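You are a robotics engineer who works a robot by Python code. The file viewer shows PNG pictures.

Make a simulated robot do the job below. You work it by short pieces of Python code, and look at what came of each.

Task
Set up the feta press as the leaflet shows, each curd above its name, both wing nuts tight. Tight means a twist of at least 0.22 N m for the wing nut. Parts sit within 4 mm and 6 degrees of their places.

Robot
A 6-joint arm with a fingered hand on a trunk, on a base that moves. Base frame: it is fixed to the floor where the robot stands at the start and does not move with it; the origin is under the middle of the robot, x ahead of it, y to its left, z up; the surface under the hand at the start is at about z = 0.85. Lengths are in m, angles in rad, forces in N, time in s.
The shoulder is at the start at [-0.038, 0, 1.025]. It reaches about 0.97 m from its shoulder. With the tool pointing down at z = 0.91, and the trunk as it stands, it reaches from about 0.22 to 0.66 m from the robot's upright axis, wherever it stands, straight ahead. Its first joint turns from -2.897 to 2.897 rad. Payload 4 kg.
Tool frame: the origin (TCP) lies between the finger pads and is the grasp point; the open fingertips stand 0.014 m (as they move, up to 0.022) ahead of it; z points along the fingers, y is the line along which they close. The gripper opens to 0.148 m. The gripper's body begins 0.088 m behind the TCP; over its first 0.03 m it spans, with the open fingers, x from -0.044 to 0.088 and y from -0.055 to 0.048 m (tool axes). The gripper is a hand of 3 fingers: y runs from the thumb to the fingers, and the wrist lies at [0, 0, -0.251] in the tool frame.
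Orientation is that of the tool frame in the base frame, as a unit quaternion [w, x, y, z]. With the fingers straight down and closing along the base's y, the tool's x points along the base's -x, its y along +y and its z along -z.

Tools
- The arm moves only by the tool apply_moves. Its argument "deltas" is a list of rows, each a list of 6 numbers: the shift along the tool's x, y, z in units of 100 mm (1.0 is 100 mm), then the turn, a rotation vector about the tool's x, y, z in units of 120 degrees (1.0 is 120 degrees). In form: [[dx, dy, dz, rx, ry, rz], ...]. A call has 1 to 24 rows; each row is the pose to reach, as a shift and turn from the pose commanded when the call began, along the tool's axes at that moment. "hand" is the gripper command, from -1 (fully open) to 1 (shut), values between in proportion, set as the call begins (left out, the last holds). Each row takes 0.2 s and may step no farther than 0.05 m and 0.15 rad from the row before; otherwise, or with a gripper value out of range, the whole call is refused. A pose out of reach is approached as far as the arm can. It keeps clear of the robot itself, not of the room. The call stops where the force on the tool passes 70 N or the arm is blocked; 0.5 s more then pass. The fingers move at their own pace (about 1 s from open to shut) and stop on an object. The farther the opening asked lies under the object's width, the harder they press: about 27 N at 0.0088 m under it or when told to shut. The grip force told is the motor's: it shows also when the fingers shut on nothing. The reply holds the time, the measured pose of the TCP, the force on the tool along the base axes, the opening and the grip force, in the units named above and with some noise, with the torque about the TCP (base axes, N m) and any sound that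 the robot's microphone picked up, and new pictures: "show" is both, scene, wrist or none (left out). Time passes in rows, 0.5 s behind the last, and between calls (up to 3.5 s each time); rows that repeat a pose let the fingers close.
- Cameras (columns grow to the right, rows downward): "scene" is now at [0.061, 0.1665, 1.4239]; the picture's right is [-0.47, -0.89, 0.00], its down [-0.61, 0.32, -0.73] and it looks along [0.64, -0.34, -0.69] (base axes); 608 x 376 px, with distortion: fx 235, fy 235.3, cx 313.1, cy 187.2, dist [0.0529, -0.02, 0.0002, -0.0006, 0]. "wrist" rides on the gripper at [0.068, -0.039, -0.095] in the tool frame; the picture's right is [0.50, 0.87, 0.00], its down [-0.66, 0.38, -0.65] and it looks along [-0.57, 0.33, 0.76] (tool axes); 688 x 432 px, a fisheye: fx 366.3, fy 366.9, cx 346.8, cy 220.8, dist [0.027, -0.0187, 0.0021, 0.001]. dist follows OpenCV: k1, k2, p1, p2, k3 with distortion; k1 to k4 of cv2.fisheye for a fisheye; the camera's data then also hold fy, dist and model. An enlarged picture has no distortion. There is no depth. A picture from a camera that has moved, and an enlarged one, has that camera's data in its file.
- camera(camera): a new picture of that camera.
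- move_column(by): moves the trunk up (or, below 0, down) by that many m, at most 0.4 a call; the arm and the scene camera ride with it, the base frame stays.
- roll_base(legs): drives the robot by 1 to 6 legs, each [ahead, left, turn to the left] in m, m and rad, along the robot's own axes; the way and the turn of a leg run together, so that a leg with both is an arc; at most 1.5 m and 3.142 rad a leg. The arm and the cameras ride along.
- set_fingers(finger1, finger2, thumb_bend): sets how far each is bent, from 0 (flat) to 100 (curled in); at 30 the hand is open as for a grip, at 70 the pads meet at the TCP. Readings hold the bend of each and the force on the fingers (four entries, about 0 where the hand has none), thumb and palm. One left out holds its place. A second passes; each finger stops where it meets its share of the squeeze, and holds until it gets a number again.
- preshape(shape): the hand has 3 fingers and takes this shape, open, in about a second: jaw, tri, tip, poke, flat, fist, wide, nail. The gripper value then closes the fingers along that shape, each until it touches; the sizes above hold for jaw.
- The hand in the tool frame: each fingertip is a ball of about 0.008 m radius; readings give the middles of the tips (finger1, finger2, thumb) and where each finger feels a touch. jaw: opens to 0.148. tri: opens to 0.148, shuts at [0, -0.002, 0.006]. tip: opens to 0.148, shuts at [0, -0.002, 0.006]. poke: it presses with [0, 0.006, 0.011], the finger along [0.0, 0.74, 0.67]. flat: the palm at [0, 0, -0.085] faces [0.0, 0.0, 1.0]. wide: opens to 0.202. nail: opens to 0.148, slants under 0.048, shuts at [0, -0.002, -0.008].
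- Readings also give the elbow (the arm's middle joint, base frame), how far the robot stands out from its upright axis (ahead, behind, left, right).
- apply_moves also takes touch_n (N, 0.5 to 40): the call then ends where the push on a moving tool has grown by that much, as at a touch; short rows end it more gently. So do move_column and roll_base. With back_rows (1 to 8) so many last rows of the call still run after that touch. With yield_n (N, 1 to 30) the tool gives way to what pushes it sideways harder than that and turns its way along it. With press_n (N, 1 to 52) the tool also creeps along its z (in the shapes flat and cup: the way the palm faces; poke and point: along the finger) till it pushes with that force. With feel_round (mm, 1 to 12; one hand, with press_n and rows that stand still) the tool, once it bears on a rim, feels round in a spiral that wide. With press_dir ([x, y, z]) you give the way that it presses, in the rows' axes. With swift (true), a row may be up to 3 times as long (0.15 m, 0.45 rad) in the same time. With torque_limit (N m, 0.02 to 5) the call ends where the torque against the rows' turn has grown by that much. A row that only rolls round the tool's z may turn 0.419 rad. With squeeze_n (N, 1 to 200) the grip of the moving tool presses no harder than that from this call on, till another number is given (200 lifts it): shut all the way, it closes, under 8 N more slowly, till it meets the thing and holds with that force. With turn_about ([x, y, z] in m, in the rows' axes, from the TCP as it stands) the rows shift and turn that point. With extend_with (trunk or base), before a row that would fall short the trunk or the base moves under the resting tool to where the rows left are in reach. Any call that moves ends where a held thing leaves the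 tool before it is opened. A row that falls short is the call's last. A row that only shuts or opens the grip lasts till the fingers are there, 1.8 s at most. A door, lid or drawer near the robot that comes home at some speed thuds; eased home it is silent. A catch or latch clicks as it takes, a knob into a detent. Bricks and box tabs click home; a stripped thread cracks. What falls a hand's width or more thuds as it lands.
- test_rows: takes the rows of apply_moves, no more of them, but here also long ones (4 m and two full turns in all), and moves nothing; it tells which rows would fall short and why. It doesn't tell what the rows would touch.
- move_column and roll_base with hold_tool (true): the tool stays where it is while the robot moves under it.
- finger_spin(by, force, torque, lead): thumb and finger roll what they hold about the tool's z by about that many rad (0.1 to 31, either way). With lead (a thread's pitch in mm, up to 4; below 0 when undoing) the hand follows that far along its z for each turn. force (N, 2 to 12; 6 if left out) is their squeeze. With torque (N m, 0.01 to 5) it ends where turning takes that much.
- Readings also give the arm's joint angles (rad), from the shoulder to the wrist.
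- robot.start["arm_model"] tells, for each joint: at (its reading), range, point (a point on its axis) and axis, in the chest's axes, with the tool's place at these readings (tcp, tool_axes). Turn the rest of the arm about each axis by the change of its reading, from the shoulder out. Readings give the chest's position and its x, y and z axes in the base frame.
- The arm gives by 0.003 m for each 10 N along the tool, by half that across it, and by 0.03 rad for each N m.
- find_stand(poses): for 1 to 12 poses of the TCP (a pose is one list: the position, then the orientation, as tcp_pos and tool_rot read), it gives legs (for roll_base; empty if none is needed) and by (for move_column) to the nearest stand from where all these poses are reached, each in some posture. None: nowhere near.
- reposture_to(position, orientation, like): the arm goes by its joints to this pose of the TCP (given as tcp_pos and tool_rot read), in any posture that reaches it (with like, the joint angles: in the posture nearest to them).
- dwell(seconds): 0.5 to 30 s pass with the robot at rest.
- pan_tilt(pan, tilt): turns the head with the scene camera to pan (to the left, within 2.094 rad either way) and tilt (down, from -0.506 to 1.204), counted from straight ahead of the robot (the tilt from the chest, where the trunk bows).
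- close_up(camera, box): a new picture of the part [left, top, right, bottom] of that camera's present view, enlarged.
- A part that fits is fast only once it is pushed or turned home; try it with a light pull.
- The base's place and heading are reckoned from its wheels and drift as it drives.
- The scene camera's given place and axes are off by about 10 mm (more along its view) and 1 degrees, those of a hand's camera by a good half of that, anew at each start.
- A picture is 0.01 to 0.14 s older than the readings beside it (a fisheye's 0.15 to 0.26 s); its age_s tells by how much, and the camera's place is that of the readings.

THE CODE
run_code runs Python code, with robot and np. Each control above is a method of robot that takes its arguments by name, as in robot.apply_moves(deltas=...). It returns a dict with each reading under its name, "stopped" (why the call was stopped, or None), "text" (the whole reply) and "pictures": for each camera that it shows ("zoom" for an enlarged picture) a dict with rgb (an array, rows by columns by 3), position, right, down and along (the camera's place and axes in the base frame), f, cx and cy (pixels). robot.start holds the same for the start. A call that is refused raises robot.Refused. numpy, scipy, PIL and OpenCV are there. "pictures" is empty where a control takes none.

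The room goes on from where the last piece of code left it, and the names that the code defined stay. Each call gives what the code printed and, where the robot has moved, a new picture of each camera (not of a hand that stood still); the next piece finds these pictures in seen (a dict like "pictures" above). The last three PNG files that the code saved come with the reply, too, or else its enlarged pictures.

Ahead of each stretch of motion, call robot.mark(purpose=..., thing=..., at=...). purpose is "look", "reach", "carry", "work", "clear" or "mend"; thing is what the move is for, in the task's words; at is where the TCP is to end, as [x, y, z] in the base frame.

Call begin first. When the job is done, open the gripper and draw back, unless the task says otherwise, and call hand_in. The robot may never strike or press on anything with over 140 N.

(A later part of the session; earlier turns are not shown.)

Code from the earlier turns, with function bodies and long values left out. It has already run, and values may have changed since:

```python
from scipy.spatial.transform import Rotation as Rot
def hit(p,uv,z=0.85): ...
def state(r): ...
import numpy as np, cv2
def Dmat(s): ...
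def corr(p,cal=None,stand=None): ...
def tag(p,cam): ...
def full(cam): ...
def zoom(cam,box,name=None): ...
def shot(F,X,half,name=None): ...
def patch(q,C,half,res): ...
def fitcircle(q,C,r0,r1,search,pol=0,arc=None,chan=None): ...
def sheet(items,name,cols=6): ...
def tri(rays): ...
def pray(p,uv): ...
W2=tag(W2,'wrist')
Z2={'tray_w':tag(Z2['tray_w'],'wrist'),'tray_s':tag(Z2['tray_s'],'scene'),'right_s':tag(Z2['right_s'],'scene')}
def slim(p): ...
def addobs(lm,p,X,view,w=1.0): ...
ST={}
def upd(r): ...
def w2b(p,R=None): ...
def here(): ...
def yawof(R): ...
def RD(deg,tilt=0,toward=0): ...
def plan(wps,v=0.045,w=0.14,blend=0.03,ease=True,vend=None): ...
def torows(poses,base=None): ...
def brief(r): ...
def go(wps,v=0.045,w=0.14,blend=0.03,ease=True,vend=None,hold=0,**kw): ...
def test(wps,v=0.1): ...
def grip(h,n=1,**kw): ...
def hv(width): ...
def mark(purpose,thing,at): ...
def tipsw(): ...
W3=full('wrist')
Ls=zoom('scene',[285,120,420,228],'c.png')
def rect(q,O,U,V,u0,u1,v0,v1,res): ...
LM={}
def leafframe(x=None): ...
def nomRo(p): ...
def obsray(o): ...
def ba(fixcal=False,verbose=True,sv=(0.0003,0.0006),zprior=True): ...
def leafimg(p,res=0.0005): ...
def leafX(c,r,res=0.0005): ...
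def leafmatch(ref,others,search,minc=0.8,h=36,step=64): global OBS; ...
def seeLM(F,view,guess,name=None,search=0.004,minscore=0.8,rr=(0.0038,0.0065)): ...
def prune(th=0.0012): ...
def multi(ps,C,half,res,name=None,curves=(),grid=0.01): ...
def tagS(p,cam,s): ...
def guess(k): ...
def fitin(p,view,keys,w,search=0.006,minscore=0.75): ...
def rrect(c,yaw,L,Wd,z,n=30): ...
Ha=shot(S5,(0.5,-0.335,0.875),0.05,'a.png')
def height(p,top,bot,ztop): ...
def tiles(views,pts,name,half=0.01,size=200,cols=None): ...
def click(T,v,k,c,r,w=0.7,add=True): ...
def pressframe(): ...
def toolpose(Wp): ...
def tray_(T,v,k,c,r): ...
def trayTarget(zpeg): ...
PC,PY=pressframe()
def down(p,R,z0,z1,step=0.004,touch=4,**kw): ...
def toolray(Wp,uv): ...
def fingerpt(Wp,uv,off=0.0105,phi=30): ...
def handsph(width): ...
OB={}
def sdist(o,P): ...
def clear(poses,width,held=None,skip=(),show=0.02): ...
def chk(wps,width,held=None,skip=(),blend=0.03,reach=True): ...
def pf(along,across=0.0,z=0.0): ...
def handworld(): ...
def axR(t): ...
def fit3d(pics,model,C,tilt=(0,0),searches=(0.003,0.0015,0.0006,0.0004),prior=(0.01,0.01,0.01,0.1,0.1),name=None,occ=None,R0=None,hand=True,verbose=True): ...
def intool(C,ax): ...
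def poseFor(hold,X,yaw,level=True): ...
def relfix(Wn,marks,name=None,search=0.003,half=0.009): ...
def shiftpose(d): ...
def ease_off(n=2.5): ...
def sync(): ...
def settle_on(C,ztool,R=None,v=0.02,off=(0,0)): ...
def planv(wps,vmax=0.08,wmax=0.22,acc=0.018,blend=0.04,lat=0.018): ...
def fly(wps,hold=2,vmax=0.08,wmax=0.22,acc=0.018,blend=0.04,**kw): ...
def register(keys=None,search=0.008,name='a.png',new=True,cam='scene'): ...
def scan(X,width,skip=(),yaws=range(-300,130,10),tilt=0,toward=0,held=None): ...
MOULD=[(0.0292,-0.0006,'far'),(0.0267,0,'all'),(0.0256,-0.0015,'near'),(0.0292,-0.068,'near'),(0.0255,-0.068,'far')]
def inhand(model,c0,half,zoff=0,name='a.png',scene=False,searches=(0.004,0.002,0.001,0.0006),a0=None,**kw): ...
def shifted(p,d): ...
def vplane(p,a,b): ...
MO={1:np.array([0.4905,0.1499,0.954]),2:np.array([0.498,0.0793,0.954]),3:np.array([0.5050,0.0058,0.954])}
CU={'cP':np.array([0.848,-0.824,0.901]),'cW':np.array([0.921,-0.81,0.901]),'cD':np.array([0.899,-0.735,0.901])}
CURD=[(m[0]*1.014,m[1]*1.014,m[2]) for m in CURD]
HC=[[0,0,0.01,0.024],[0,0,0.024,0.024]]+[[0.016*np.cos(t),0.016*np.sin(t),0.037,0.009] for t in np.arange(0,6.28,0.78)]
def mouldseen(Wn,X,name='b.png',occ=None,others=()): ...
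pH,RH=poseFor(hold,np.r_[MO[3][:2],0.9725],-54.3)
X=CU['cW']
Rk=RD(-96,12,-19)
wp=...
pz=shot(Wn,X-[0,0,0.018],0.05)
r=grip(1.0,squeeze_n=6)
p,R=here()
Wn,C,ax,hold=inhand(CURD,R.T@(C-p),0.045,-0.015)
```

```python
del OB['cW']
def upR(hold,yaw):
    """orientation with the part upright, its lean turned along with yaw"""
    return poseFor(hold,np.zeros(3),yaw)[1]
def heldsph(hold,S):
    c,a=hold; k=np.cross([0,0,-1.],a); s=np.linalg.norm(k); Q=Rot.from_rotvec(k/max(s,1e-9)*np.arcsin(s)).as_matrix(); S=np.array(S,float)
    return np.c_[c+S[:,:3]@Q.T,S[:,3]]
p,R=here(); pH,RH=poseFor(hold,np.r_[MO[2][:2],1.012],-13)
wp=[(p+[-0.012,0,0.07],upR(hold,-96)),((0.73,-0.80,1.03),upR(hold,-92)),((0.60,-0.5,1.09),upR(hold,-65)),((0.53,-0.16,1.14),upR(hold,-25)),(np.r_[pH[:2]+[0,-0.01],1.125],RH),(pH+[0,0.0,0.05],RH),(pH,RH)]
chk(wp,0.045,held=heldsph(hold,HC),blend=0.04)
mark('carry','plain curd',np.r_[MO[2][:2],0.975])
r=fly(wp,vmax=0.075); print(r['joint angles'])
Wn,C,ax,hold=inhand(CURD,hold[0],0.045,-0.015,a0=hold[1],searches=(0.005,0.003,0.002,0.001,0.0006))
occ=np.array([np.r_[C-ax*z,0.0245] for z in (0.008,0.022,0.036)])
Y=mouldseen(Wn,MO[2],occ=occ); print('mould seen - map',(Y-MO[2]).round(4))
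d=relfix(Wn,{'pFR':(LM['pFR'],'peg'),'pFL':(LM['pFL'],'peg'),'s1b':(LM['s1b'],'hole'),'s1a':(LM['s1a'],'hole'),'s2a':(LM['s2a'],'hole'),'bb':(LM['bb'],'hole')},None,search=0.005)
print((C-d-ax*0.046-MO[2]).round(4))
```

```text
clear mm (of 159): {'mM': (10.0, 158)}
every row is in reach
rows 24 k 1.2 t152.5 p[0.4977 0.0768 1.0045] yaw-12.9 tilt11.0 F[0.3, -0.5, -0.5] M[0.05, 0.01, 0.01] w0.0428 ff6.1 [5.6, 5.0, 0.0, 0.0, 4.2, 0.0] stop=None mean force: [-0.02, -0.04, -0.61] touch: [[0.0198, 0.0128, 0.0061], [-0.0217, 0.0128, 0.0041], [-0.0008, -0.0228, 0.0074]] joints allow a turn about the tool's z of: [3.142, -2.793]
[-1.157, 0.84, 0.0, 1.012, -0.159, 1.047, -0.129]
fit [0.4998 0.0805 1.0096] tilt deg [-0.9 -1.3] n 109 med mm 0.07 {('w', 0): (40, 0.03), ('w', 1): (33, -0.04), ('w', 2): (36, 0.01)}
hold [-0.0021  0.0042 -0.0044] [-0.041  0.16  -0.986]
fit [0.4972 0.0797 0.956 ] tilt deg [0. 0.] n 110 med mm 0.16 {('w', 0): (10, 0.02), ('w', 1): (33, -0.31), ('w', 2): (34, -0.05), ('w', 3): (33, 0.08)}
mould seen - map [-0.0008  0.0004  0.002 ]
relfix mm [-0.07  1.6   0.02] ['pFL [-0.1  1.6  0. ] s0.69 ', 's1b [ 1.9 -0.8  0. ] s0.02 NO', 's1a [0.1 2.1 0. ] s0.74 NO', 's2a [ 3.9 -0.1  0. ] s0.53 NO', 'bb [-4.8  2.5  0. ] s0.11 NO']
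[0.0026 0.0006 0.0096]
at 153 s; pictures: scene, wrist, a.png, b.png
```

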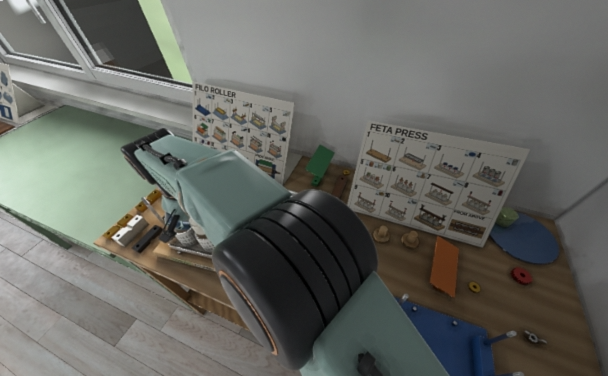

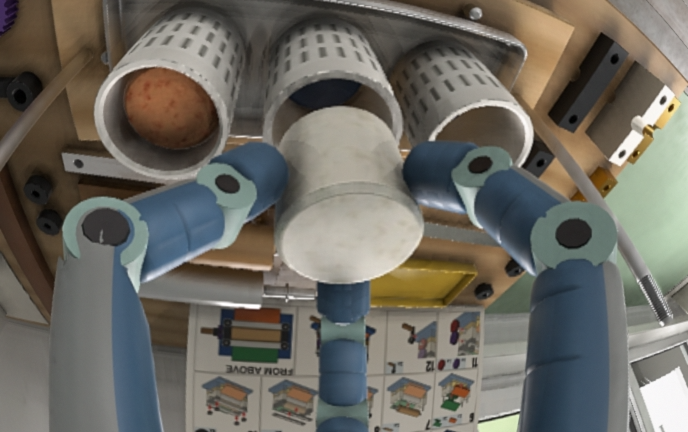

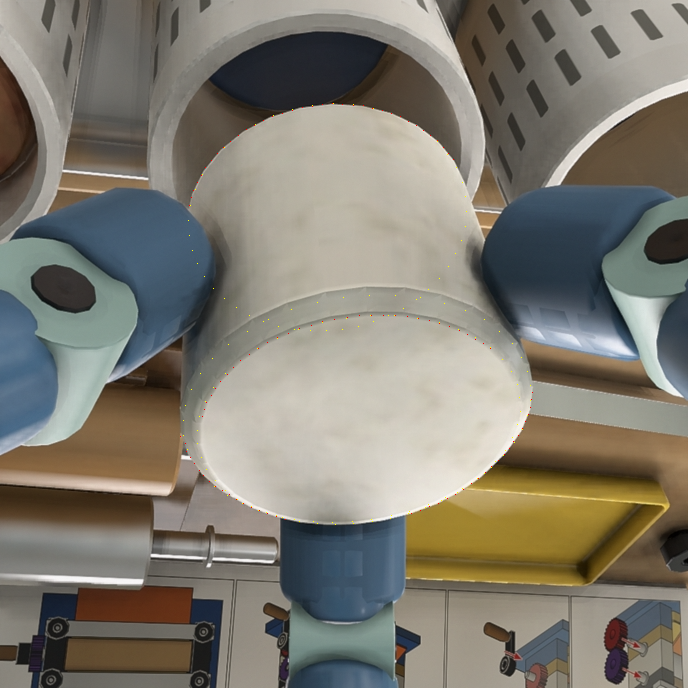

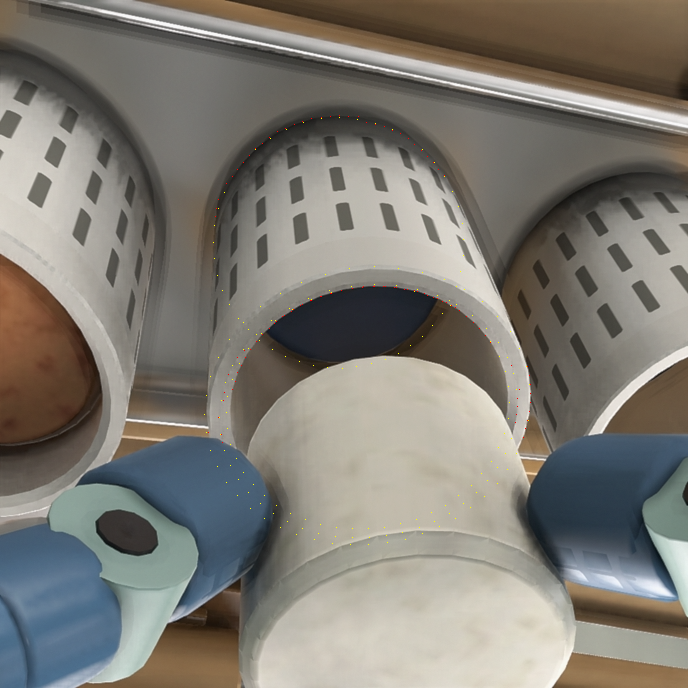

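```python
shiftpose(np.array([-0.0004,0.001,0.0005]))
def dropPose(hold,X,yaw,gap=0.002):
    pH,RH=poseFor(hold,X,yaw); low=(pH+ST['tips']@RH.T)[:,2].min()-0.009
    return pH+[0,0,0.954+gap-low],RH
pH,RH=dropPose(hold,MO[2],-13); print(pH)
r=down(pH,RH,here()[0][2]-0.003,pH[2],0.005,2.5)
if not r['stopped'] or here()[0][2]<pH[2]+0.004:
    mark('clear','plain curd',pH+[0,0,0.1])
    r=grip(hv(0.064))
Wn=sync(); shot(Wn,MO[2]-[0,0,0.01],0.055,'a.png');
print('D')
for t,tw in ((7,20),(9,40),(12,50)): scan(CU['cD']-[0,0,0.002],0.062,skip=('cD',),yaws=range(-60,40,10),tilt=t,toward=tw)
```

```text
[0.49541352 0.0763866  0.97518139]
t154.3 p[0.4949 0.0761 0.9763] yaw-12.5 tilt9.6 F[-0.2, -0.1, -0.8] M[0.0, 0.03, -0.01] w0.0424 ff5.8 [6.2, 4.5, 0.0, 0.0, 4.2, 0.0] stop=None touch: [[0.0206, 0.0118, 0.0052], [-0.0206, 0.0125, 0.0057], [0.0008, -0.0218, 0.0067]] joints allow a turn about the tool's z of: [3.142, -2.793]
t155.4 p[0.4949 0.0761 0.9764] yaw-12.5 tilt9.6 F[-0.3, 0.5, 0.5] M[0.01, -0.02, 0.02] w0.0638 ff0.0 [0.1, 0.0, 0.0, 0.0, 0.0, 0.1] stop=None mean force: [0.06, -0.14, -0.4] joints allow a turn about the tool's z of: [3.142, -2.793]
D
-60:14leaf -50:13leaf -40:14leaf -30:16backwall -20:17backwall -10:20backwall 0:22leaf 10:22leaf 20:22leaf 30:22leaf
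-60:21leaf -50:19backwall -40:16backwall -30:16backwall -20:17backwall -10:20backwall 0:25backwall 10:30leaf 20:30leaf 30:30leaf
-60:24backwall -50:19backwall -40:17backwall -30:16backwall -20:18backwall -10:21backwall 0:25backwall 10:32backwall 20:37leaf 30:36leaf
at 155 s; pictures: scene, wrist, a.png
```

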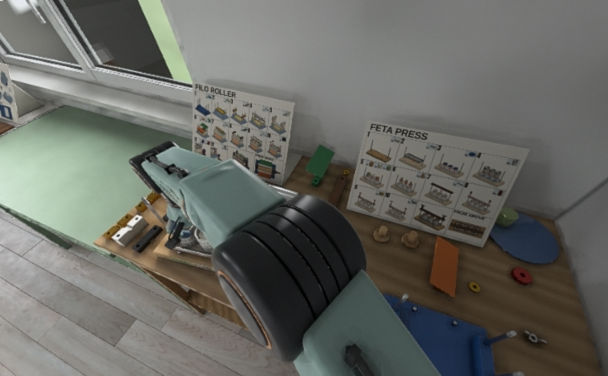

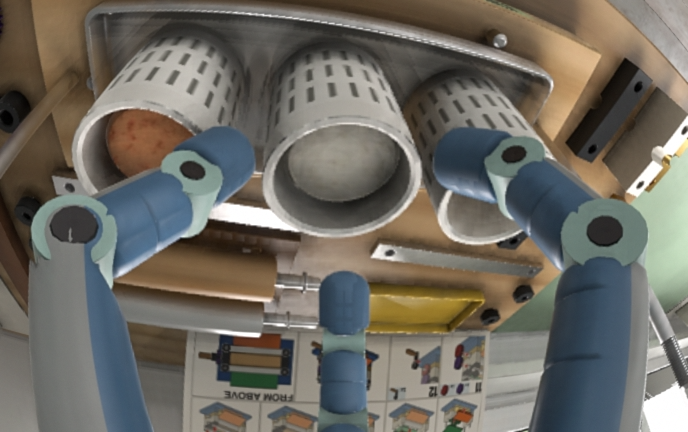

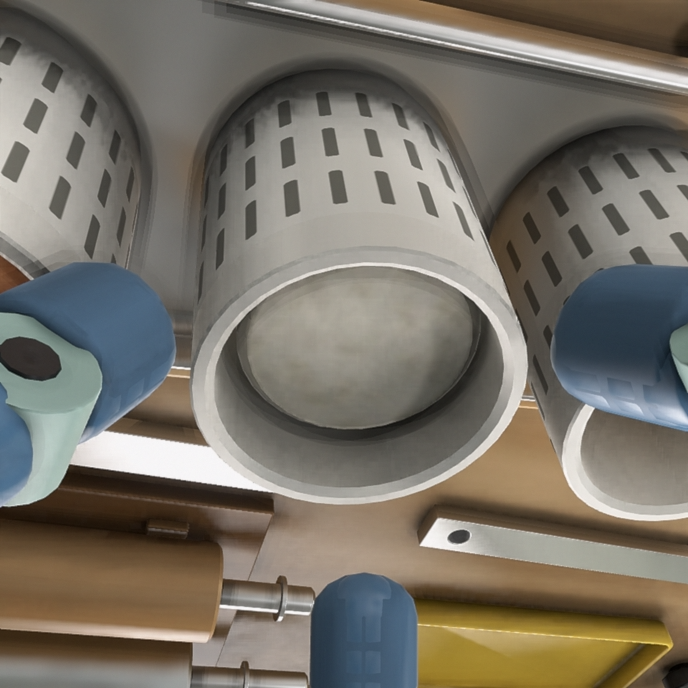

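```python
X=CU['cD']; Rk=RD(5,9,35); p,R=here()
wp=[(p+[0,-0.003,0.06],R),(p+[0.01,-0.03,0.135],RD(-10,10,60)),((0.60,-0.4,1.09),RD(0,5,30)),((0.73,-0.785,1.01),RD(5,7,25)),(X+[-0.025,-0.022,0.065],Rk),(X+[-0.002,-0.002,0.032],Rk)]
chk(wp+[(X-[0,0,0.004],Rk)],[0.064],blend=0.04)
mark('reach','dill curd',X-[0,0,0.003])
r=fly(wp); print(r['joint angles'])
Wn=sync(); pz=shot(Wn,X-[0,0,0.018],0.05)
C,ax=fit3d([pz],CURD,X,name='a.png',prior=(0.01,0.01,0.01,0.005,0.005),searches=(0.005,0.002,0.001,0.0006)); print(intool(C,ax))
```

```text
clear mm (of 153): {'cD': (7.9, 152), 'mR': (11.4, 0), 'mM': (15.5, 0)}
every row is in reach
rows 24 k 1.1 t161.1 p[ 0.9011 -0.7406  0.93  ] yaw5.1 tilt9.0 F[0.4, -0.3, 0.9] M[-0.02, -0.01, 0.0] w0.0637 ff0.1 [0.0, 0.0, 0.1, 0.1, 0.0, 0.0] stop=None mean force: [0.11, -0.16, -0.05] joints allow a turn about the tool's z of: [4.887, -0.873]
[0.307, 1.049, 0.0, 0.663, 0.176, 1.211, -2.011]
fit [ 0.9013 -0.7347  0.9013] tilt deg [-0.1  0. ] n 125 med mm 0.04 {('w', 0): (54, 0.01), ('w', 1): (35, 0.0), ('w', 2): (36, -0.01)}
(array([0.00152335, 0.00282203, 0.02866279]), array([-0.13090361,  0.08097504, -0.98808263]))
at 161 s; pictures: scene, wrist, a.png
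```

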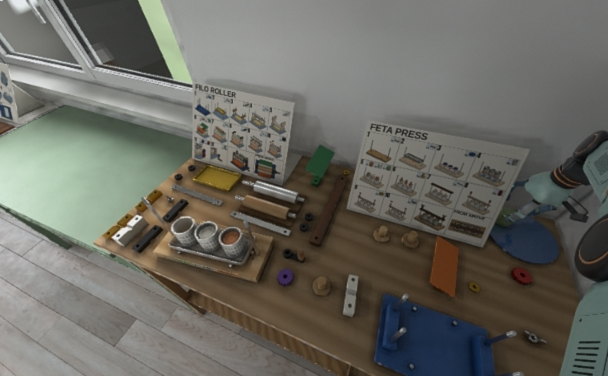

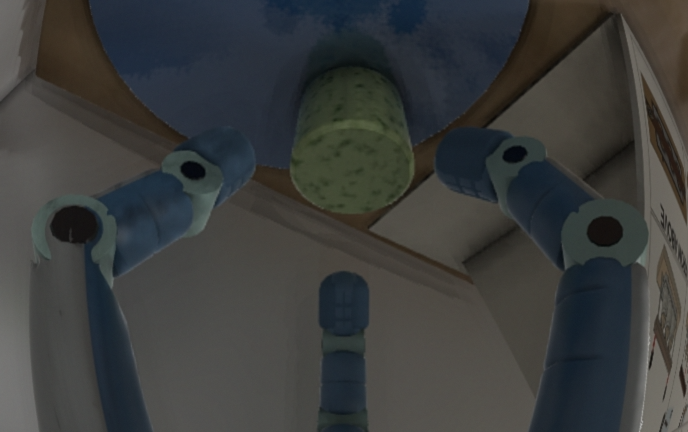

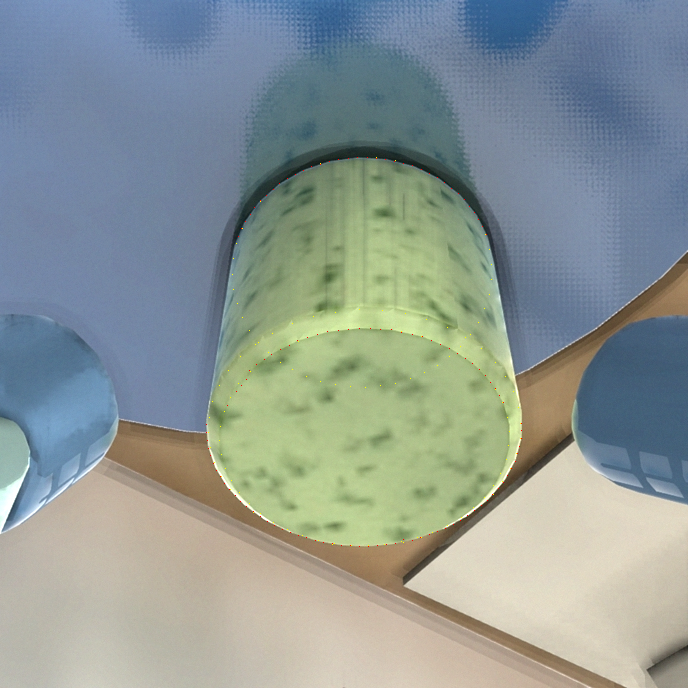

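```python
r=settle_on(C-[0,0,0.0100],0.006,Rk,v=0.025)
r=grip(1.0,squeeze_n=6); print(ST['tips'].tolist())
p,R=here(); Wn,C,ax,hold=inhand(CURD,R.T@(C-p),0.045,-0.015)
del OB['cD']; p,R=here()
wp=[(p+[-0.006,-0.008,0.06],R),((0.80,-0.775,1.0),R),((0.70,-0.74,1.06),R),((0.60,-0.50,1.13),R)]
chk(wp,0.045,held=heldsph(hold,HC),blend=0.04)
```

```text
t162.3 p[ 0.9022 -0.7364  0.8979] yaw5.1 tilt9.0 F[-0.2, -0.3, -0.4] M[0.01, 0.0, -0.01] w0.0637 ff0.0 [0.0, 0.0, 0.1, 0.0, 0.0, 0.0] stop=None joints allow a turn about the tool's z of: [4.887, -0.873]
t164.0 p[ 0.9013 -0.7356  0.8963] yaw5.2 tilt9.0 F[0.1, 0.3, 0.5] M[0.03, 0.01, 0.03] w0.0435 ff5.8 [5.3, 4.7, 0.0, 0.1, 5.2, 0.0] stop=None mean force: [-0.02, -0.07, 0.27] touch: [[0.0211, 0.0122, 0.0061], [-0.0199, 0.0102, 0.0045], [0.0006, -0.0228, 0.0058]] joints allow a turn about the tool's z of: [4.887, -0.873]
[[0.0254, 0.0149, 0.0058], [-0.0248, 0.0154, 0.0049], [0.0002, -0.0289, 0.0052]]
fit [ 0.901  -0.7337  0.9024] tilt deg [-0.6 -0.5] n 114 med mm 0.07 {('w', 0): (44, 0.04), ('w', 1): (35, -0.01), ('w', 2): (35, 0.02)}
hold [-0.0019  0.0022 -0.0044] [-0.122  0.073 -0.99 ]
clear mm (of 69): {}
every row is in reach
at 164 s; pictures: scene, wrist, a.png
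```

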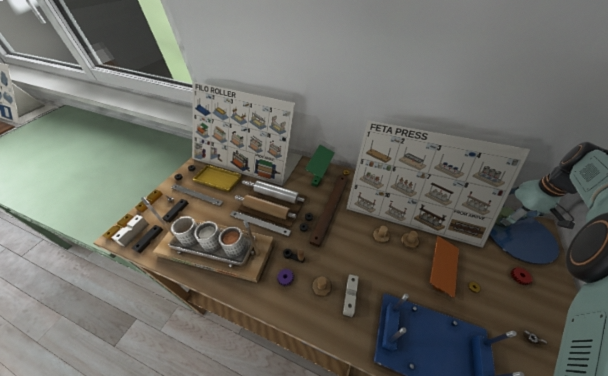

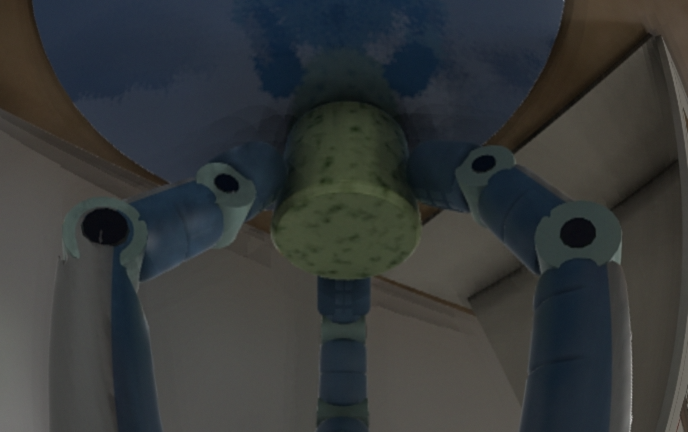

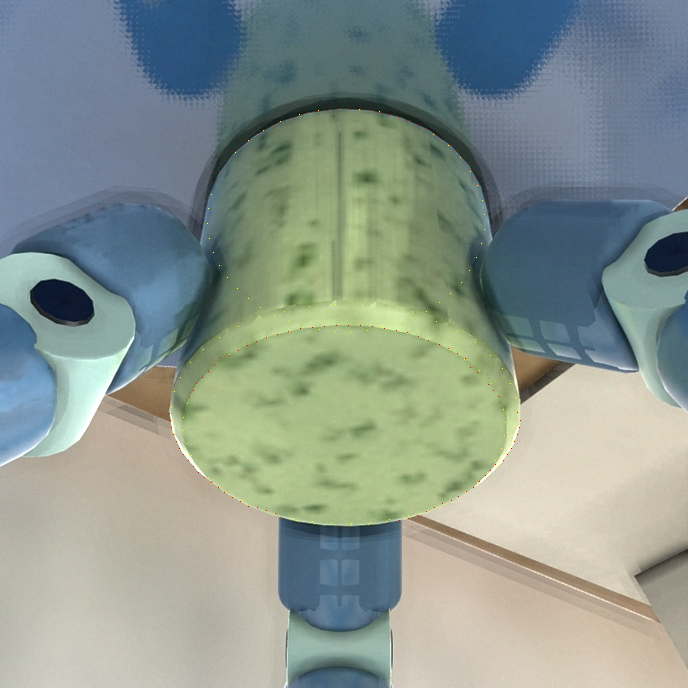

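```python
mark('carry','dill curd',np.r_[MO[1][:2],0.975])
wp=[(p+[-0.006,-0.008,0.06],R),((0.80,-0.775,1.0),R),((0.70,-0.72,1.06),R),((0.57,-0.38,1.135),R)]
r=fly(wp,hold=0,vmax=0.075)
r=upd(robot.roll_base(legs=[[0.0,0.36,0]])); brief(r); print(r['robot x, y, heading'],r['stands out'],r['chest position'])
register()
```

```text
rows 16 k 1 t167.6 p[ 0.5709 -0.3794  1.1318] yaw5.1 tilt9.2 F[-0.5, 0.2, -0.9] M[0.01, 0.0, 0.0] w0.0433 ff6.2 [4.6, 4.3, 0.0, 0.1, 5.6, 0.1] stop=None touch: [[0.0219, 0.0108, 0.0073], [-0.0198, 0.0103, 0.0056], [0.0001, -0.0237, 0.0067]] joints allow a turn about the tool's z of: [4.189, -1.745]
t171.5 p[ 0.5659 -0.0134  1.1335] yaw5.5 tilt9.1 F[0.1, 0.8, -0.7] M[0.0, 0.02, -0.01] w0.0437 ff6.2 [5.0, 4.7, 0.1, 0.0, 5.6, 0.0] stop=None touch: [[0.0212, 0.0112, 0.0063], [-0.0209, 0.0107, 0.0048], [-0.0001, -0.0232, 0.0056]]
[0.2167, -0.1912, 0.013] [0.406, 0.279, 0.362, 0.26] [0.1623, -0.1964, 1.1285]
stand 4 [ 2.6 -4.4 -6. ] {'gear': (0.0, 0.2), 'wb1': (0.0, 0.0), 'bb': (-0.0, -0.2)}
at 171 s; pictures: scene, wrist, a.png
```

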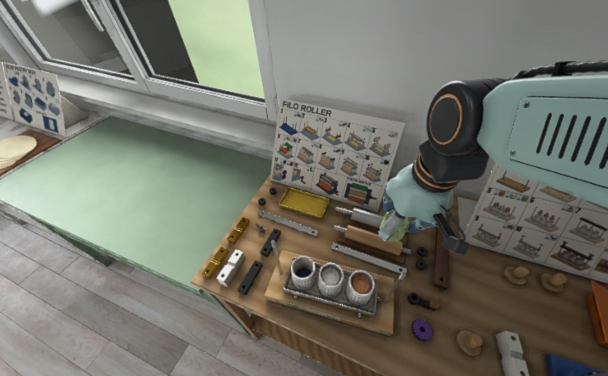

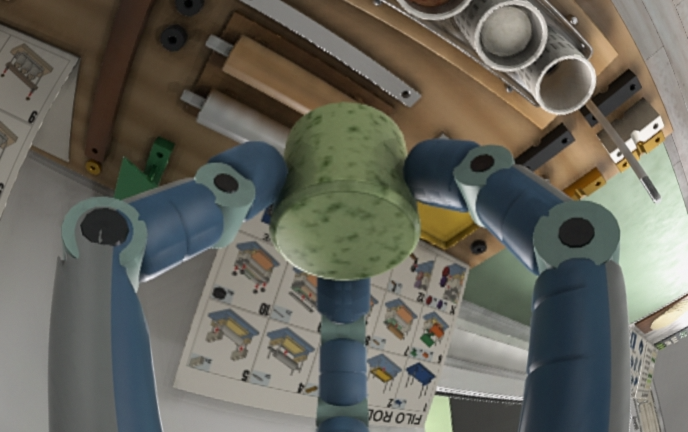

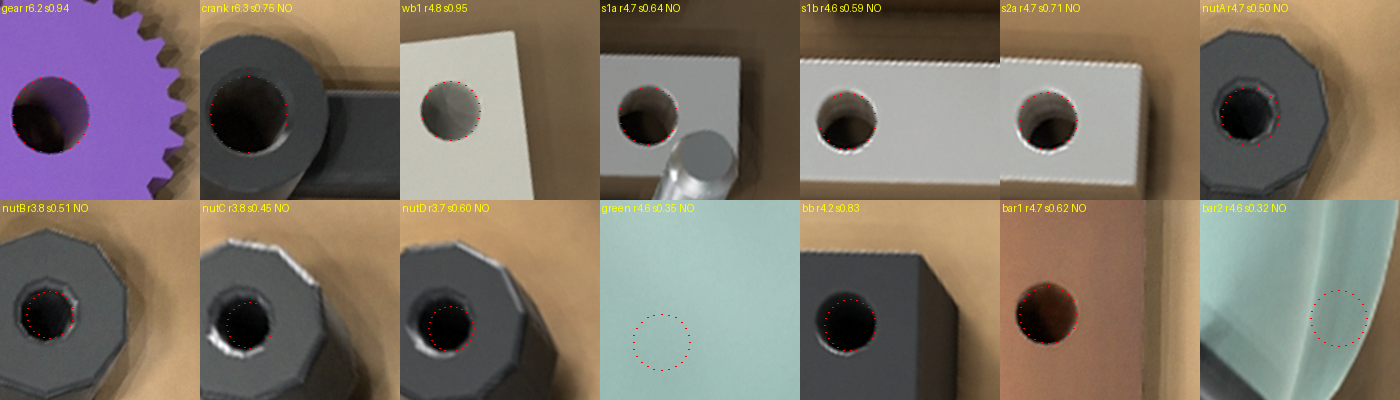

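```python
register(new=False,search=0.003,name=None)
Wn,C,ax,hold=inhand(CURD,hold[0],0.045,-0.015,a0=hold[1],name=None)
p,R=here(); pH,RH=poseFor(hold,np.r_[MO[1][:2],1.012],8)
wp=[(pH+[0.005,-0.025,0.10],RH),(pH+[0,0,0.04],RH),(pH,RH)]
chk(wp,0.045,held=heldsph(hold,HC),blend=0.04)
r=fly(wp,vmax=0.06)
Wn,C,ax,hold=inhand(CURD,hold[0],0.045,-0.015,a0=hold[1])
occ=np.array([np.r_[C-ax*z,0.0245] for z in (0.008,0.022,0.036)])
Y=mouldseen(Wn,MO[1],occ=occ); print('mould seen - map',(Y-MO[1]).round(4))
d=relfix(Wn,{'pFL':(LM['pFL'],'peg'),'s1b':(LM['s1b'],'hole'),'s1a':(LM['s1a'],'hole'),'s2a':(LM['s2a'],'hole'),'bb':(LM['bb'],'hole')},None,search=0.005)
print((C-d-ax*0.046-MO[1]).round(4))
```

```text
stand 4 [ 2.6 -4.7 -5.3] {'gear': (-0.2, -0.3), 'crank': (0.1, 0.0), 'wb1': (-0.1, -0.3), 's1a': (-0.1, -0.1), 's1b': (-0.3, 0.1), 's2a': (0.0, -0.2), 'nutA': (0.2, -0.1), 'nutB': (-0.0, -0.1), 'nutC': (0.0, 0.2), 'nutD': (0.2, 0.2), 'bb': (0.1, 0.3), 'bar1': (0.1, 0.1)}
fit [ 0.5696 -0.0191  1.1376] tilt deg [-1.7 -0.1] n 113 med mm 0.08 {('w', 0): (41, -0.01), ('w', 1): (36, -0.01), ('w', 2): (36, 0.02)}
hold [-0.002   0.0023 -0.0042] [-0.107  0.079 -0.991]
clear mm (of 33): {'mL': (11.0, 32)}
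every row is in reach
rows 11 k 1 t173.7 p[0.4895 0.1486 1.0063] yaw8.2 tilt7.7 F[-0.4, -0.9, -0.7] M[0.02, -0.01, -0.01] w0.043 ff5.8 [4.5, 4.4, 0.0, 0.0, 5.5, 0.1] stop=None mean force: [-0.49, 0.14, -1.21] touch: [[0.0219, 0.0104, 0.0058], [-0.0208, 0.0114, 0.0047], [0.0004, -0.0228, 0.0063]] joints allow a turn about the tool's z of: [3.665, -2.269]
fit [0.4908 0.1513 1.0118] tilt deg [ 0.6 -1.2] n 113 med mm 0.08 {('w', 0): (43, 0.02), ('w', 1): (35, 0.01), ('w', 2): (35, 0.02)}
hold [-0.0024  0.0018 -0.0042] [-0.117  0.058 -0.991]
fit [0.4901 0.1513 0.9557] tilt deg [-0. -0.] n 123 med mm 0.12 {('w', 0): (17, 0.04), ('w', 1): (39, -0.07), ('w', 2): (34, 0.01), ('w', 3): (33, 0.01)}
mould seen - map [-0.0004  0.0014  0.0017]
relfix mm [1.36 2.23 0.03] ['s1b [1.4 2.2 0. ] s0.96 ', 's2a [2.  2.9 0. ] s0.32 NO', 'bb [ 3.2 -4.6  0. ] s0.41 NO']
[-0.0015  0.0002  0.0118]
at 174 s; pictures: scene, wrist, a.png, b.png
```

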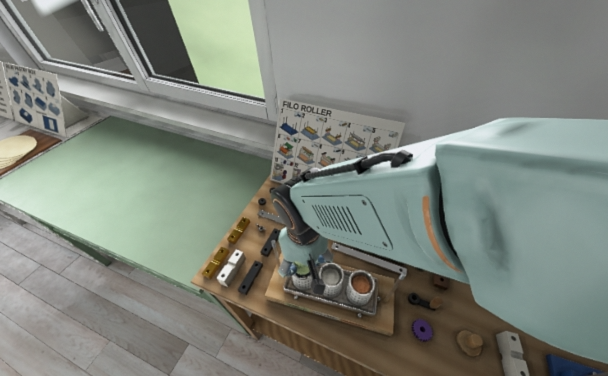

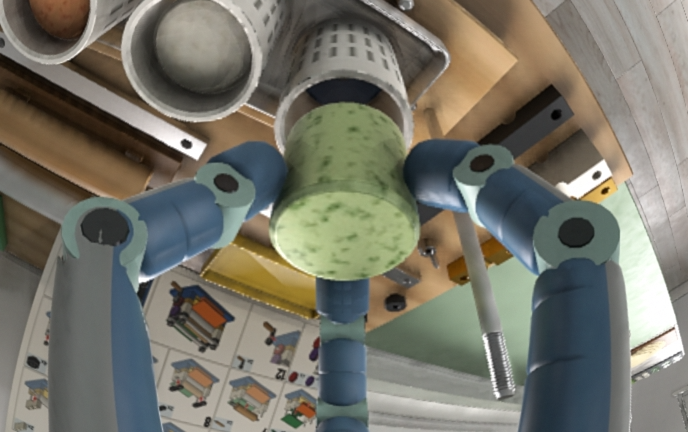

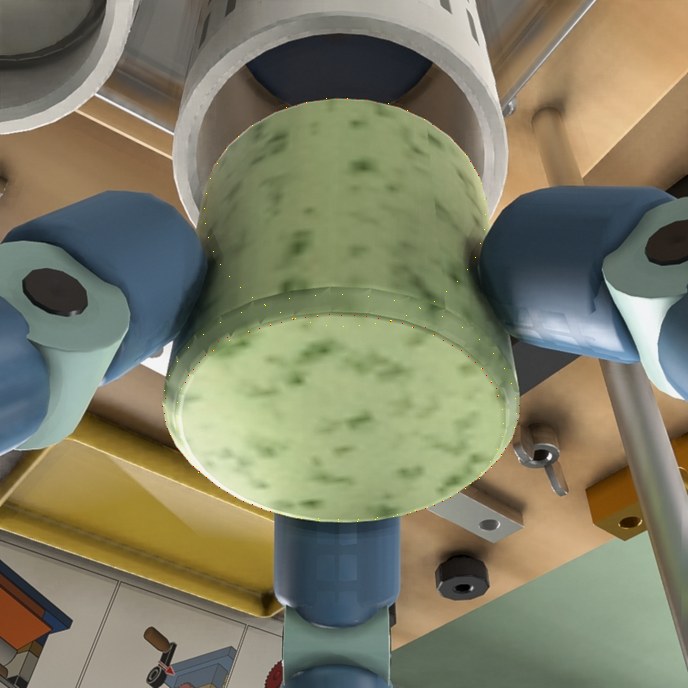

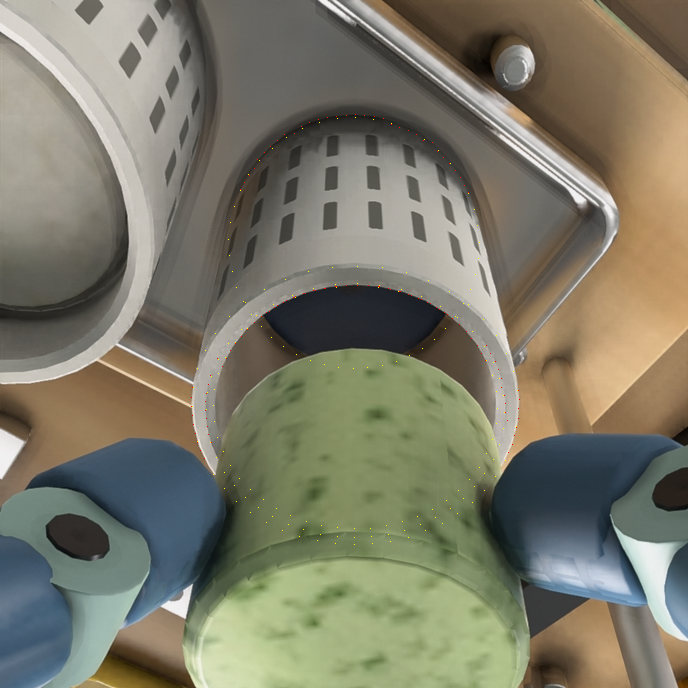

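```python
shiftpose(np.array([0.0,0.0016,0.001]))
pH,RH=dropPose(hold,MO[1],8); print(pH)
r=down(pH,RH,here()[0][2]-0.003,pH[2],0.005,2.5)
if not r['stopped'] or here()[0][2]<pH[2]+0.004:
    mark('clear','dill curd',pH+[0,0,0.1])
    r=grip(hv(0.060))
Wn=sync(); shot(Wn,MO[1]-[0,0,0.01],0.055,'a.png')
multi([Z2['tray_w'],Z2['tray_s']],(0.722,-0.39,0.8605),(0.06,0.06),0.0002,'b.png')
for nm,a,b in (('stemtop',(173,601),None),):
    pass
print(tri([pray(Z2['tray_w'],(173,602)),pray(Ls,(284,355))]), tri([pray(W3,(440,177)),pray(Z2['tray_w'],(173,602))]), tri([pray(W3,(366,246)),pray(W2,(288,203))]))
print(hit(corr(Ha),(58,214),0.90))
```

```text
[0.48885662 0.14815694 0.97286009]
t176.1 p[0.4898 0.1484 0.9731] yaw8.2 tilt7.4 F[0.1, -0.2, -0.9] M[0.0, -0.01, 0.0] w0.043 ff6.2 [4.5, 4.4, 0.1, 0.0, 5.5, 0.0] stop=None touch: [[0.021, 0.0108, 0.0053], [-0.0207, 0.0106, 0.0057], [-0.0005, -0.0231, 0.006]] joints allow a turn about the tool's z of: [3.491, -2.443]
t177.1 p[0.4898 0.1484 0.9734] yaw8.2 tilt7.4 F[-0.5, -0.3, 0.3] M[-0.01, 0.0, 0.02] w0.0592 ff0.2 [0.0, 0.1, 0.0, 0.0, 0.0, 0.0] stop=None mean force: [-0.09, 0.03, -0.38] joints allow a turn about the tool's z of: [3.491, -2.443]
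(array([ 0.71314911, -0.38354669,  0.8933637 ]), [0.001244556882959737, 0.0012445568829593883]) (array([ 0.71235232, -0.384325  ,  0.89583439]), [0.0004010427294350373, 0.0004010427294352136]) (array([ 0.72518052, -0.47054451,  0.89467137]), [0.0004955595533996761, 0.0004955595533994968])
[ 0.49649634 -0.25688024  0.9       ]
at 177 s; pictures: scene, wrist, a.png, b.png
```

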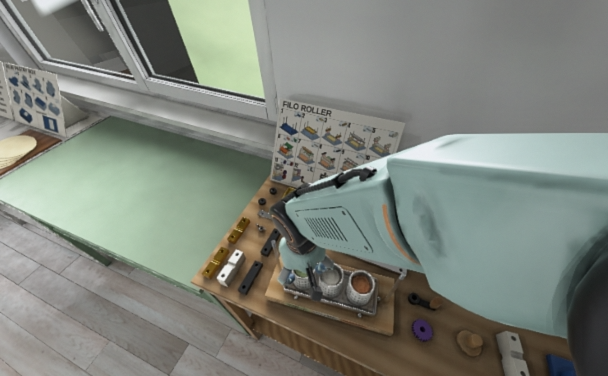

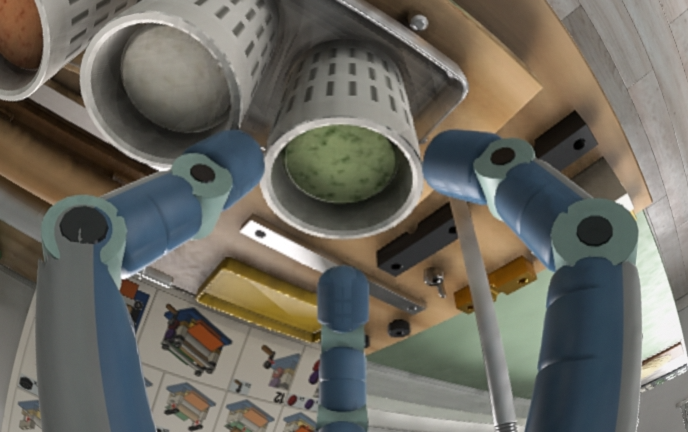

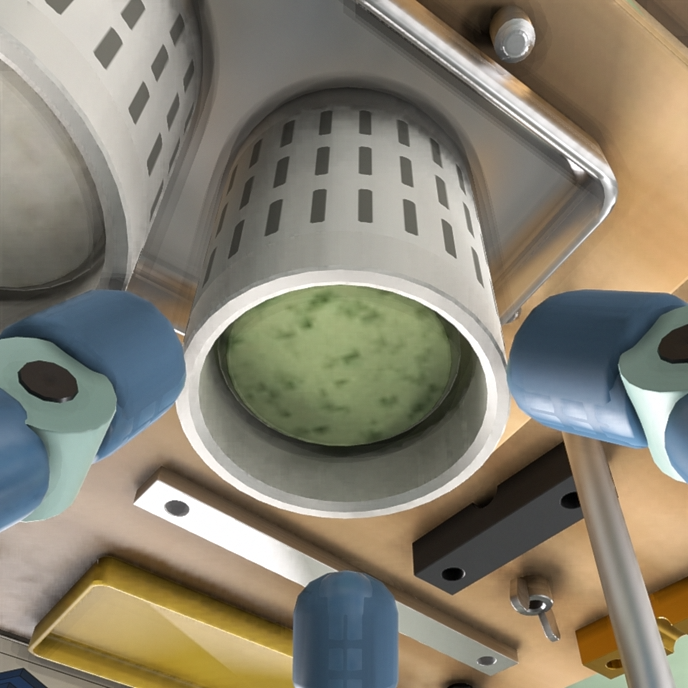

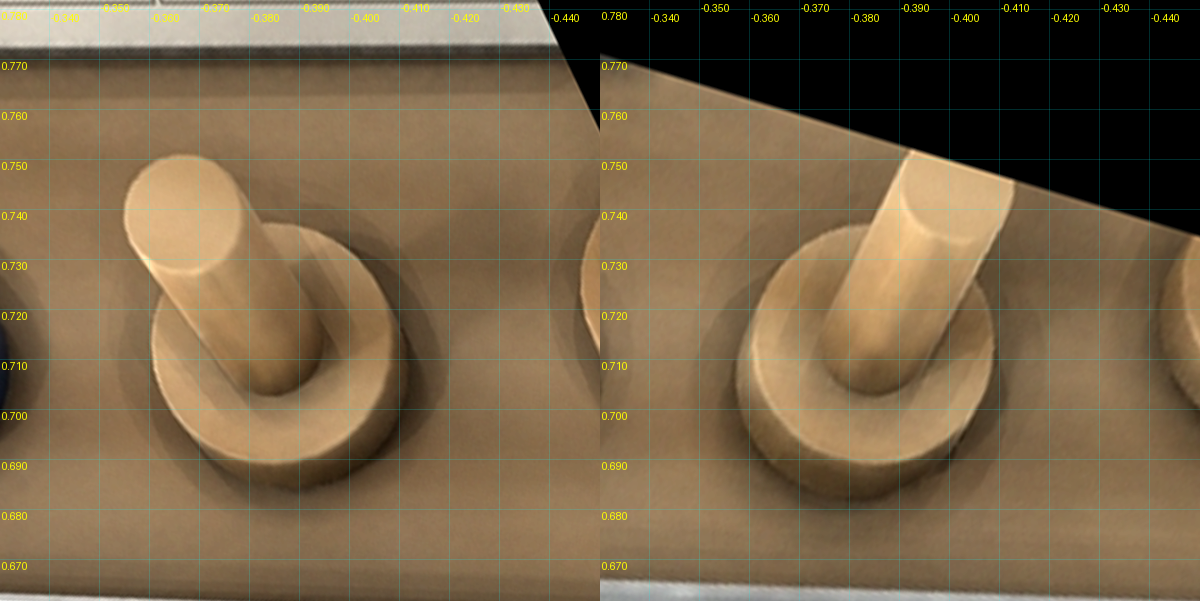

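```python
FO={0:np.array([0.499,-0.258,0.8955]),1:np.array([0.713,-0.3845,0.8955]),2:np.array([0.725,-0.4705,0.8955])}
for i,X in FO.items(): OB[f'fol{i}']=('cyl',X[0],X[1],0.024,0.85,0.861); OB[f'fol{i}s']=('cyl',X[0],X[1],0.0105,0.85,0.896)
FOL=[(0.0102,0,'all'),(0.0105,-0.035,'near'),(0.0238,-0.035,'near'),(0.024,-0.0445,'near')]
X=FO[0]; Rk=RD(-15); p,R=here()
wp=[(p+[0,-0.002,0.06],R),(p+[0.0,-0.03,0.135],RD(4)),((0.50,-0.15,1.10),RD(-10)),(X+[0,0.005,0.13],Rk),(X+[0,0,0.03],Rk)]
chk(wp+[(X-[0,0,0.004],Rk)],[0.06,0.04],blend=0.04,skip=('fol0s',))
mark('reach','first follower',X-[0,0,0.004])
r=fly(wp,hand=hv(0.040))
Wn=sync(); pz=shot(Wn,X-[0,0,0.022],0.045)
C,ax=fit3d([pz,shot(full('scene'),X-[0,0,0.02],0.04)],FOL,X,name='a.png',prior=(0.01,0.01,0.01,0.005,0.005),searches=(0.004,0.002,0.001,0.0006)); print(intool(C,ax))
C,ax=fit3d([pz],FOL,C,prior=(0.01,0.01,0.01,0.005,0.005),searches=(0.002,0.001,0.0006)); print(intool(C,ax))
print(relfix(Wn,{k:(LM[k],'hole') for k in ('wb1','wb2','crank','gear','bar1','s1a')}))
```

```text
clear mm (of 82): {'mM': (13.8, 0), 'mL': (15.0, 0), 'wblock': (16.3, 81), 'fol0': (18.4, 81)}
every row is in reach
rows 18 k 1 t180.8 p[ 0.4985 -0.2583  0.9249] yaw-15.2 tilt0.0 F[0.4, 0.0, 0.2] M[0.0, -0.01, 0.0] w0.0396 ff0.0 [0.0, 0.0, 0.0, 0.0, 0.0, 0.0] stop=None mean force: [-0.24, 0.41, -0.2] joints allow a turn about the tool's z of: [4.538, -1.396]
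fit [ 0.4985 -0.2586  0.8939] tilt deg [-0.3  0.1] n 300 med mm 0.12 {('w', 0): (90, 0.05), ('w', 1): (39, -0.06), ('w', 2): (32, 0.41), ('w', 3): (34, 0.01), ('s', 0): (14, -0.06), ('s', 1): (19, -0.11), ('s', 2): (39, 0.03), ('s', 3): (33, -0.04)}
(array([-0.00201661,  0.00018607,  0.02951526]), array([ 0.00528072,  0.00200468, -0.99998405]))
fit [ 0.4985 -0.2586  0.8939] tilt deg [-0.3  0.1] n 195 med mm 0.1 {('w', 0): (90, 0.05), ('w', 1): (39, -0.06), ('w', 2): (32, 0.44), ('w', 3): (34, 0.01)}
(array([-0.00203509,  0.00021261,  0.0295654 ]), array([ 0.00521973,  0.00224108, -0.99998387]))
relfix mm [-0.53 -0.   -1.3 ] ['wb1 [1.9 2.8 0. ] s0.24 NO', 'wb2 [-1.   0.8  0. ] s0.98 ', 'crank [-1.5 -1.6  0. ] s0.52 NO', 'gear [-1.1 -0.8  0. ] s0.92 ', 'bar1 [-2.5 -1.1  0. ] s0.95 ', 's1a [-2.1 -1.7  0. ] s0.86 ']
[-0.00052969 -0.00000224 -0.00129639]
at 181 s; pictures: scene, wrist, a.png
```

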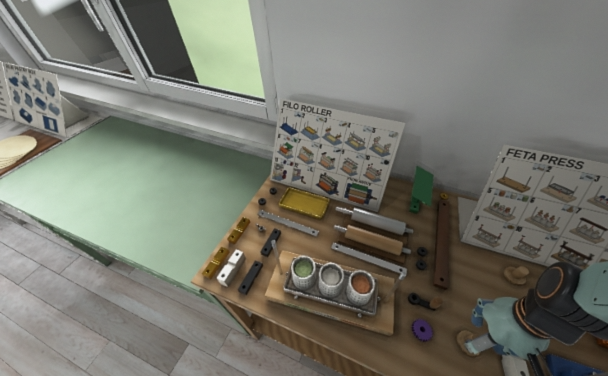

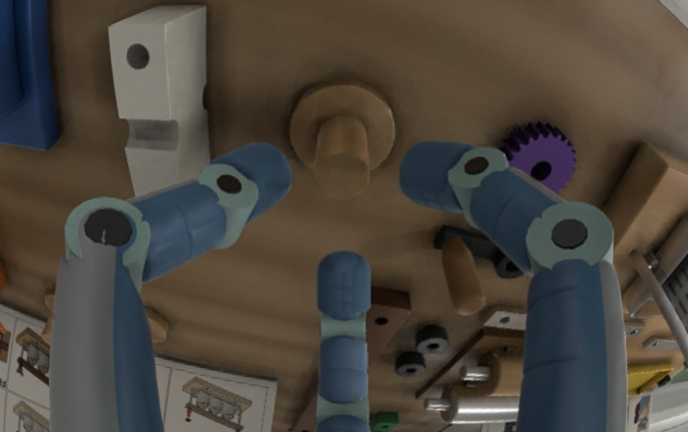

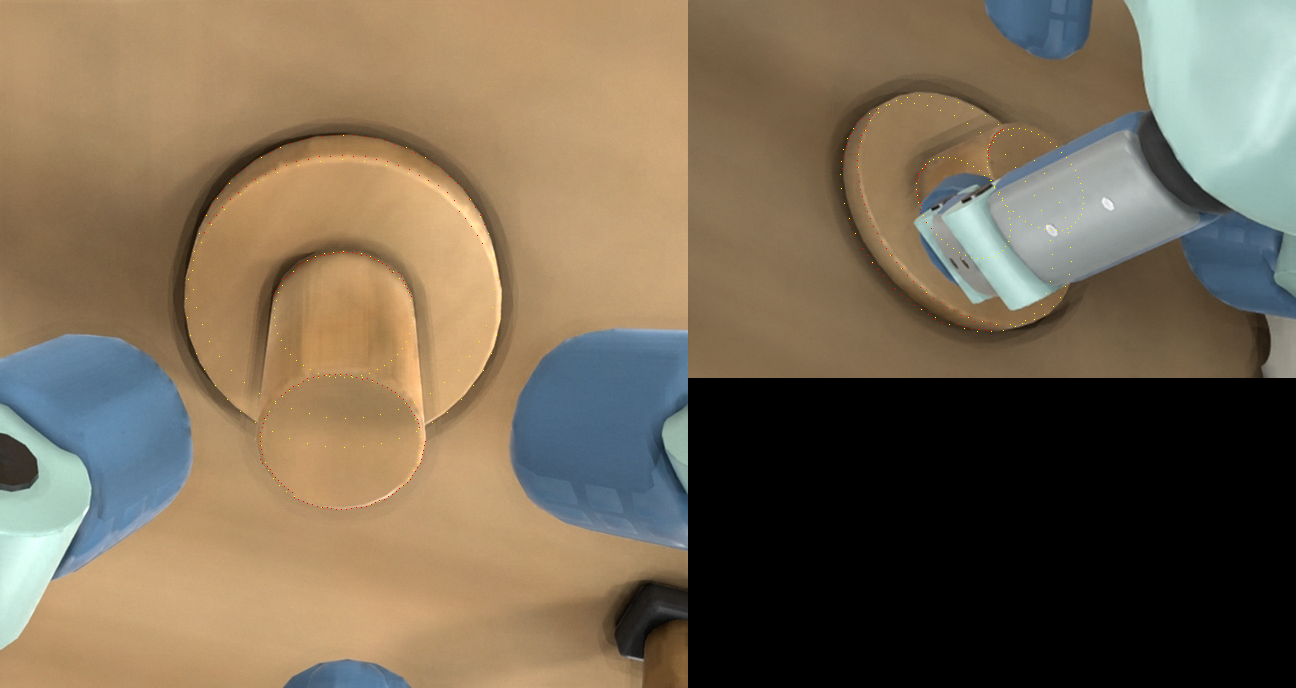

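```python
FOL=[(0.0102,0,'all'),(0.0105,-0.035,'near'),(0.024,-0.036,'near'),(0.024,-0.0445,'near'),(0.0237,-0.035,'far')]
S=full('scene'); shot(S,PC+[0,0,0.04],0.13,'b.png')
for i in (1,2,3):
    pm=shot(S,MO[i]-[0,0,0.01],0.04)
    MO[i],_=fit3d([pm],MOULD[:3],MO[i],prior=(0.01,0.01,1e-5,1e-4,1e-4),hand=False,verbose=False)
    Y,_=fit3d([pm],[(0.0233,-0.0015,'far')],np.r_[MO[i][:2],0.9395],prior=(0.001,0.001,0.01,1e-4,1e-4),hand=False,verbose=False); print(i,MO[i].round(4),Y.round(4))
r=settle_on(C,-0.005,Rk,v=0.025)
r=grip(1.0,squeeze_n=8); print(ST['tips'].tolist())
Wn,C,ax,hold=inhand(FOL,[0,0,-0.005],0.045,-0.02)
```

```text
1 [0.4915 0.1499 0.954 ] [0.4919 0.1491 0.939 ]
2 [0.4979 0.0794 0.954 ] [0.4975 0.0813 0.9369]
3 [0.5054 0.0069 0.954 ] [0.5056 0.0088 0.9378]
t182.1 p[ 0.5007 -0.2586  0.8898] yaw-15.2 tilt0.0 F[0.4, 0.5, -0.5] M[0.01, 0.01, 0.02] w0.0396 ff0.1 [0.0, 0.1, 0.0, 0.1, 0.0, 0.1] stop=None joints allow a turn about the tool's z of: [4.538, -1.396]
t183.8 p[ 0.5007 -0.2586  0.8898] yaw-15.2 tilt0.0 F[-0.2, -0.2, 0.2] M[-0.02, -0.02, 0.01] w0.0197 ff8.3 [7.5, 6.6, 0.0, 0.0, 6.8, 0.0] stop=None mean force: [-0.01, 0.0, 0.17] touch: [[0.0099, 0.0047, 0.0053], [-0.0094, 0.0045, 0.0052], [0.0007, -0.0111, 0.0052]] joints allow a turn about the tool's z of: [4.538, -1.396]
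[[0.0138, 0.008, 0.0056], [-0.0139, 0.0085, 0.0048], [0.0, -0.0172, 0.005]]
fit [ 0.4962 -0.258   0.8965] tilt deg [-3.4 -0.9] n 186 med mm 0.08 {('w', 0): (83, 0.01), ('w', 1): (39, 0.24), ('w', 2): (31, -0.09), ('w', 3): (33, 0.06)}
hold [ 0.0021 -0.0007 -0.0076] [ 0.053 -0.031 -0.998]
at 184 s; pictures: scene, wrist, b.png, a.png
```

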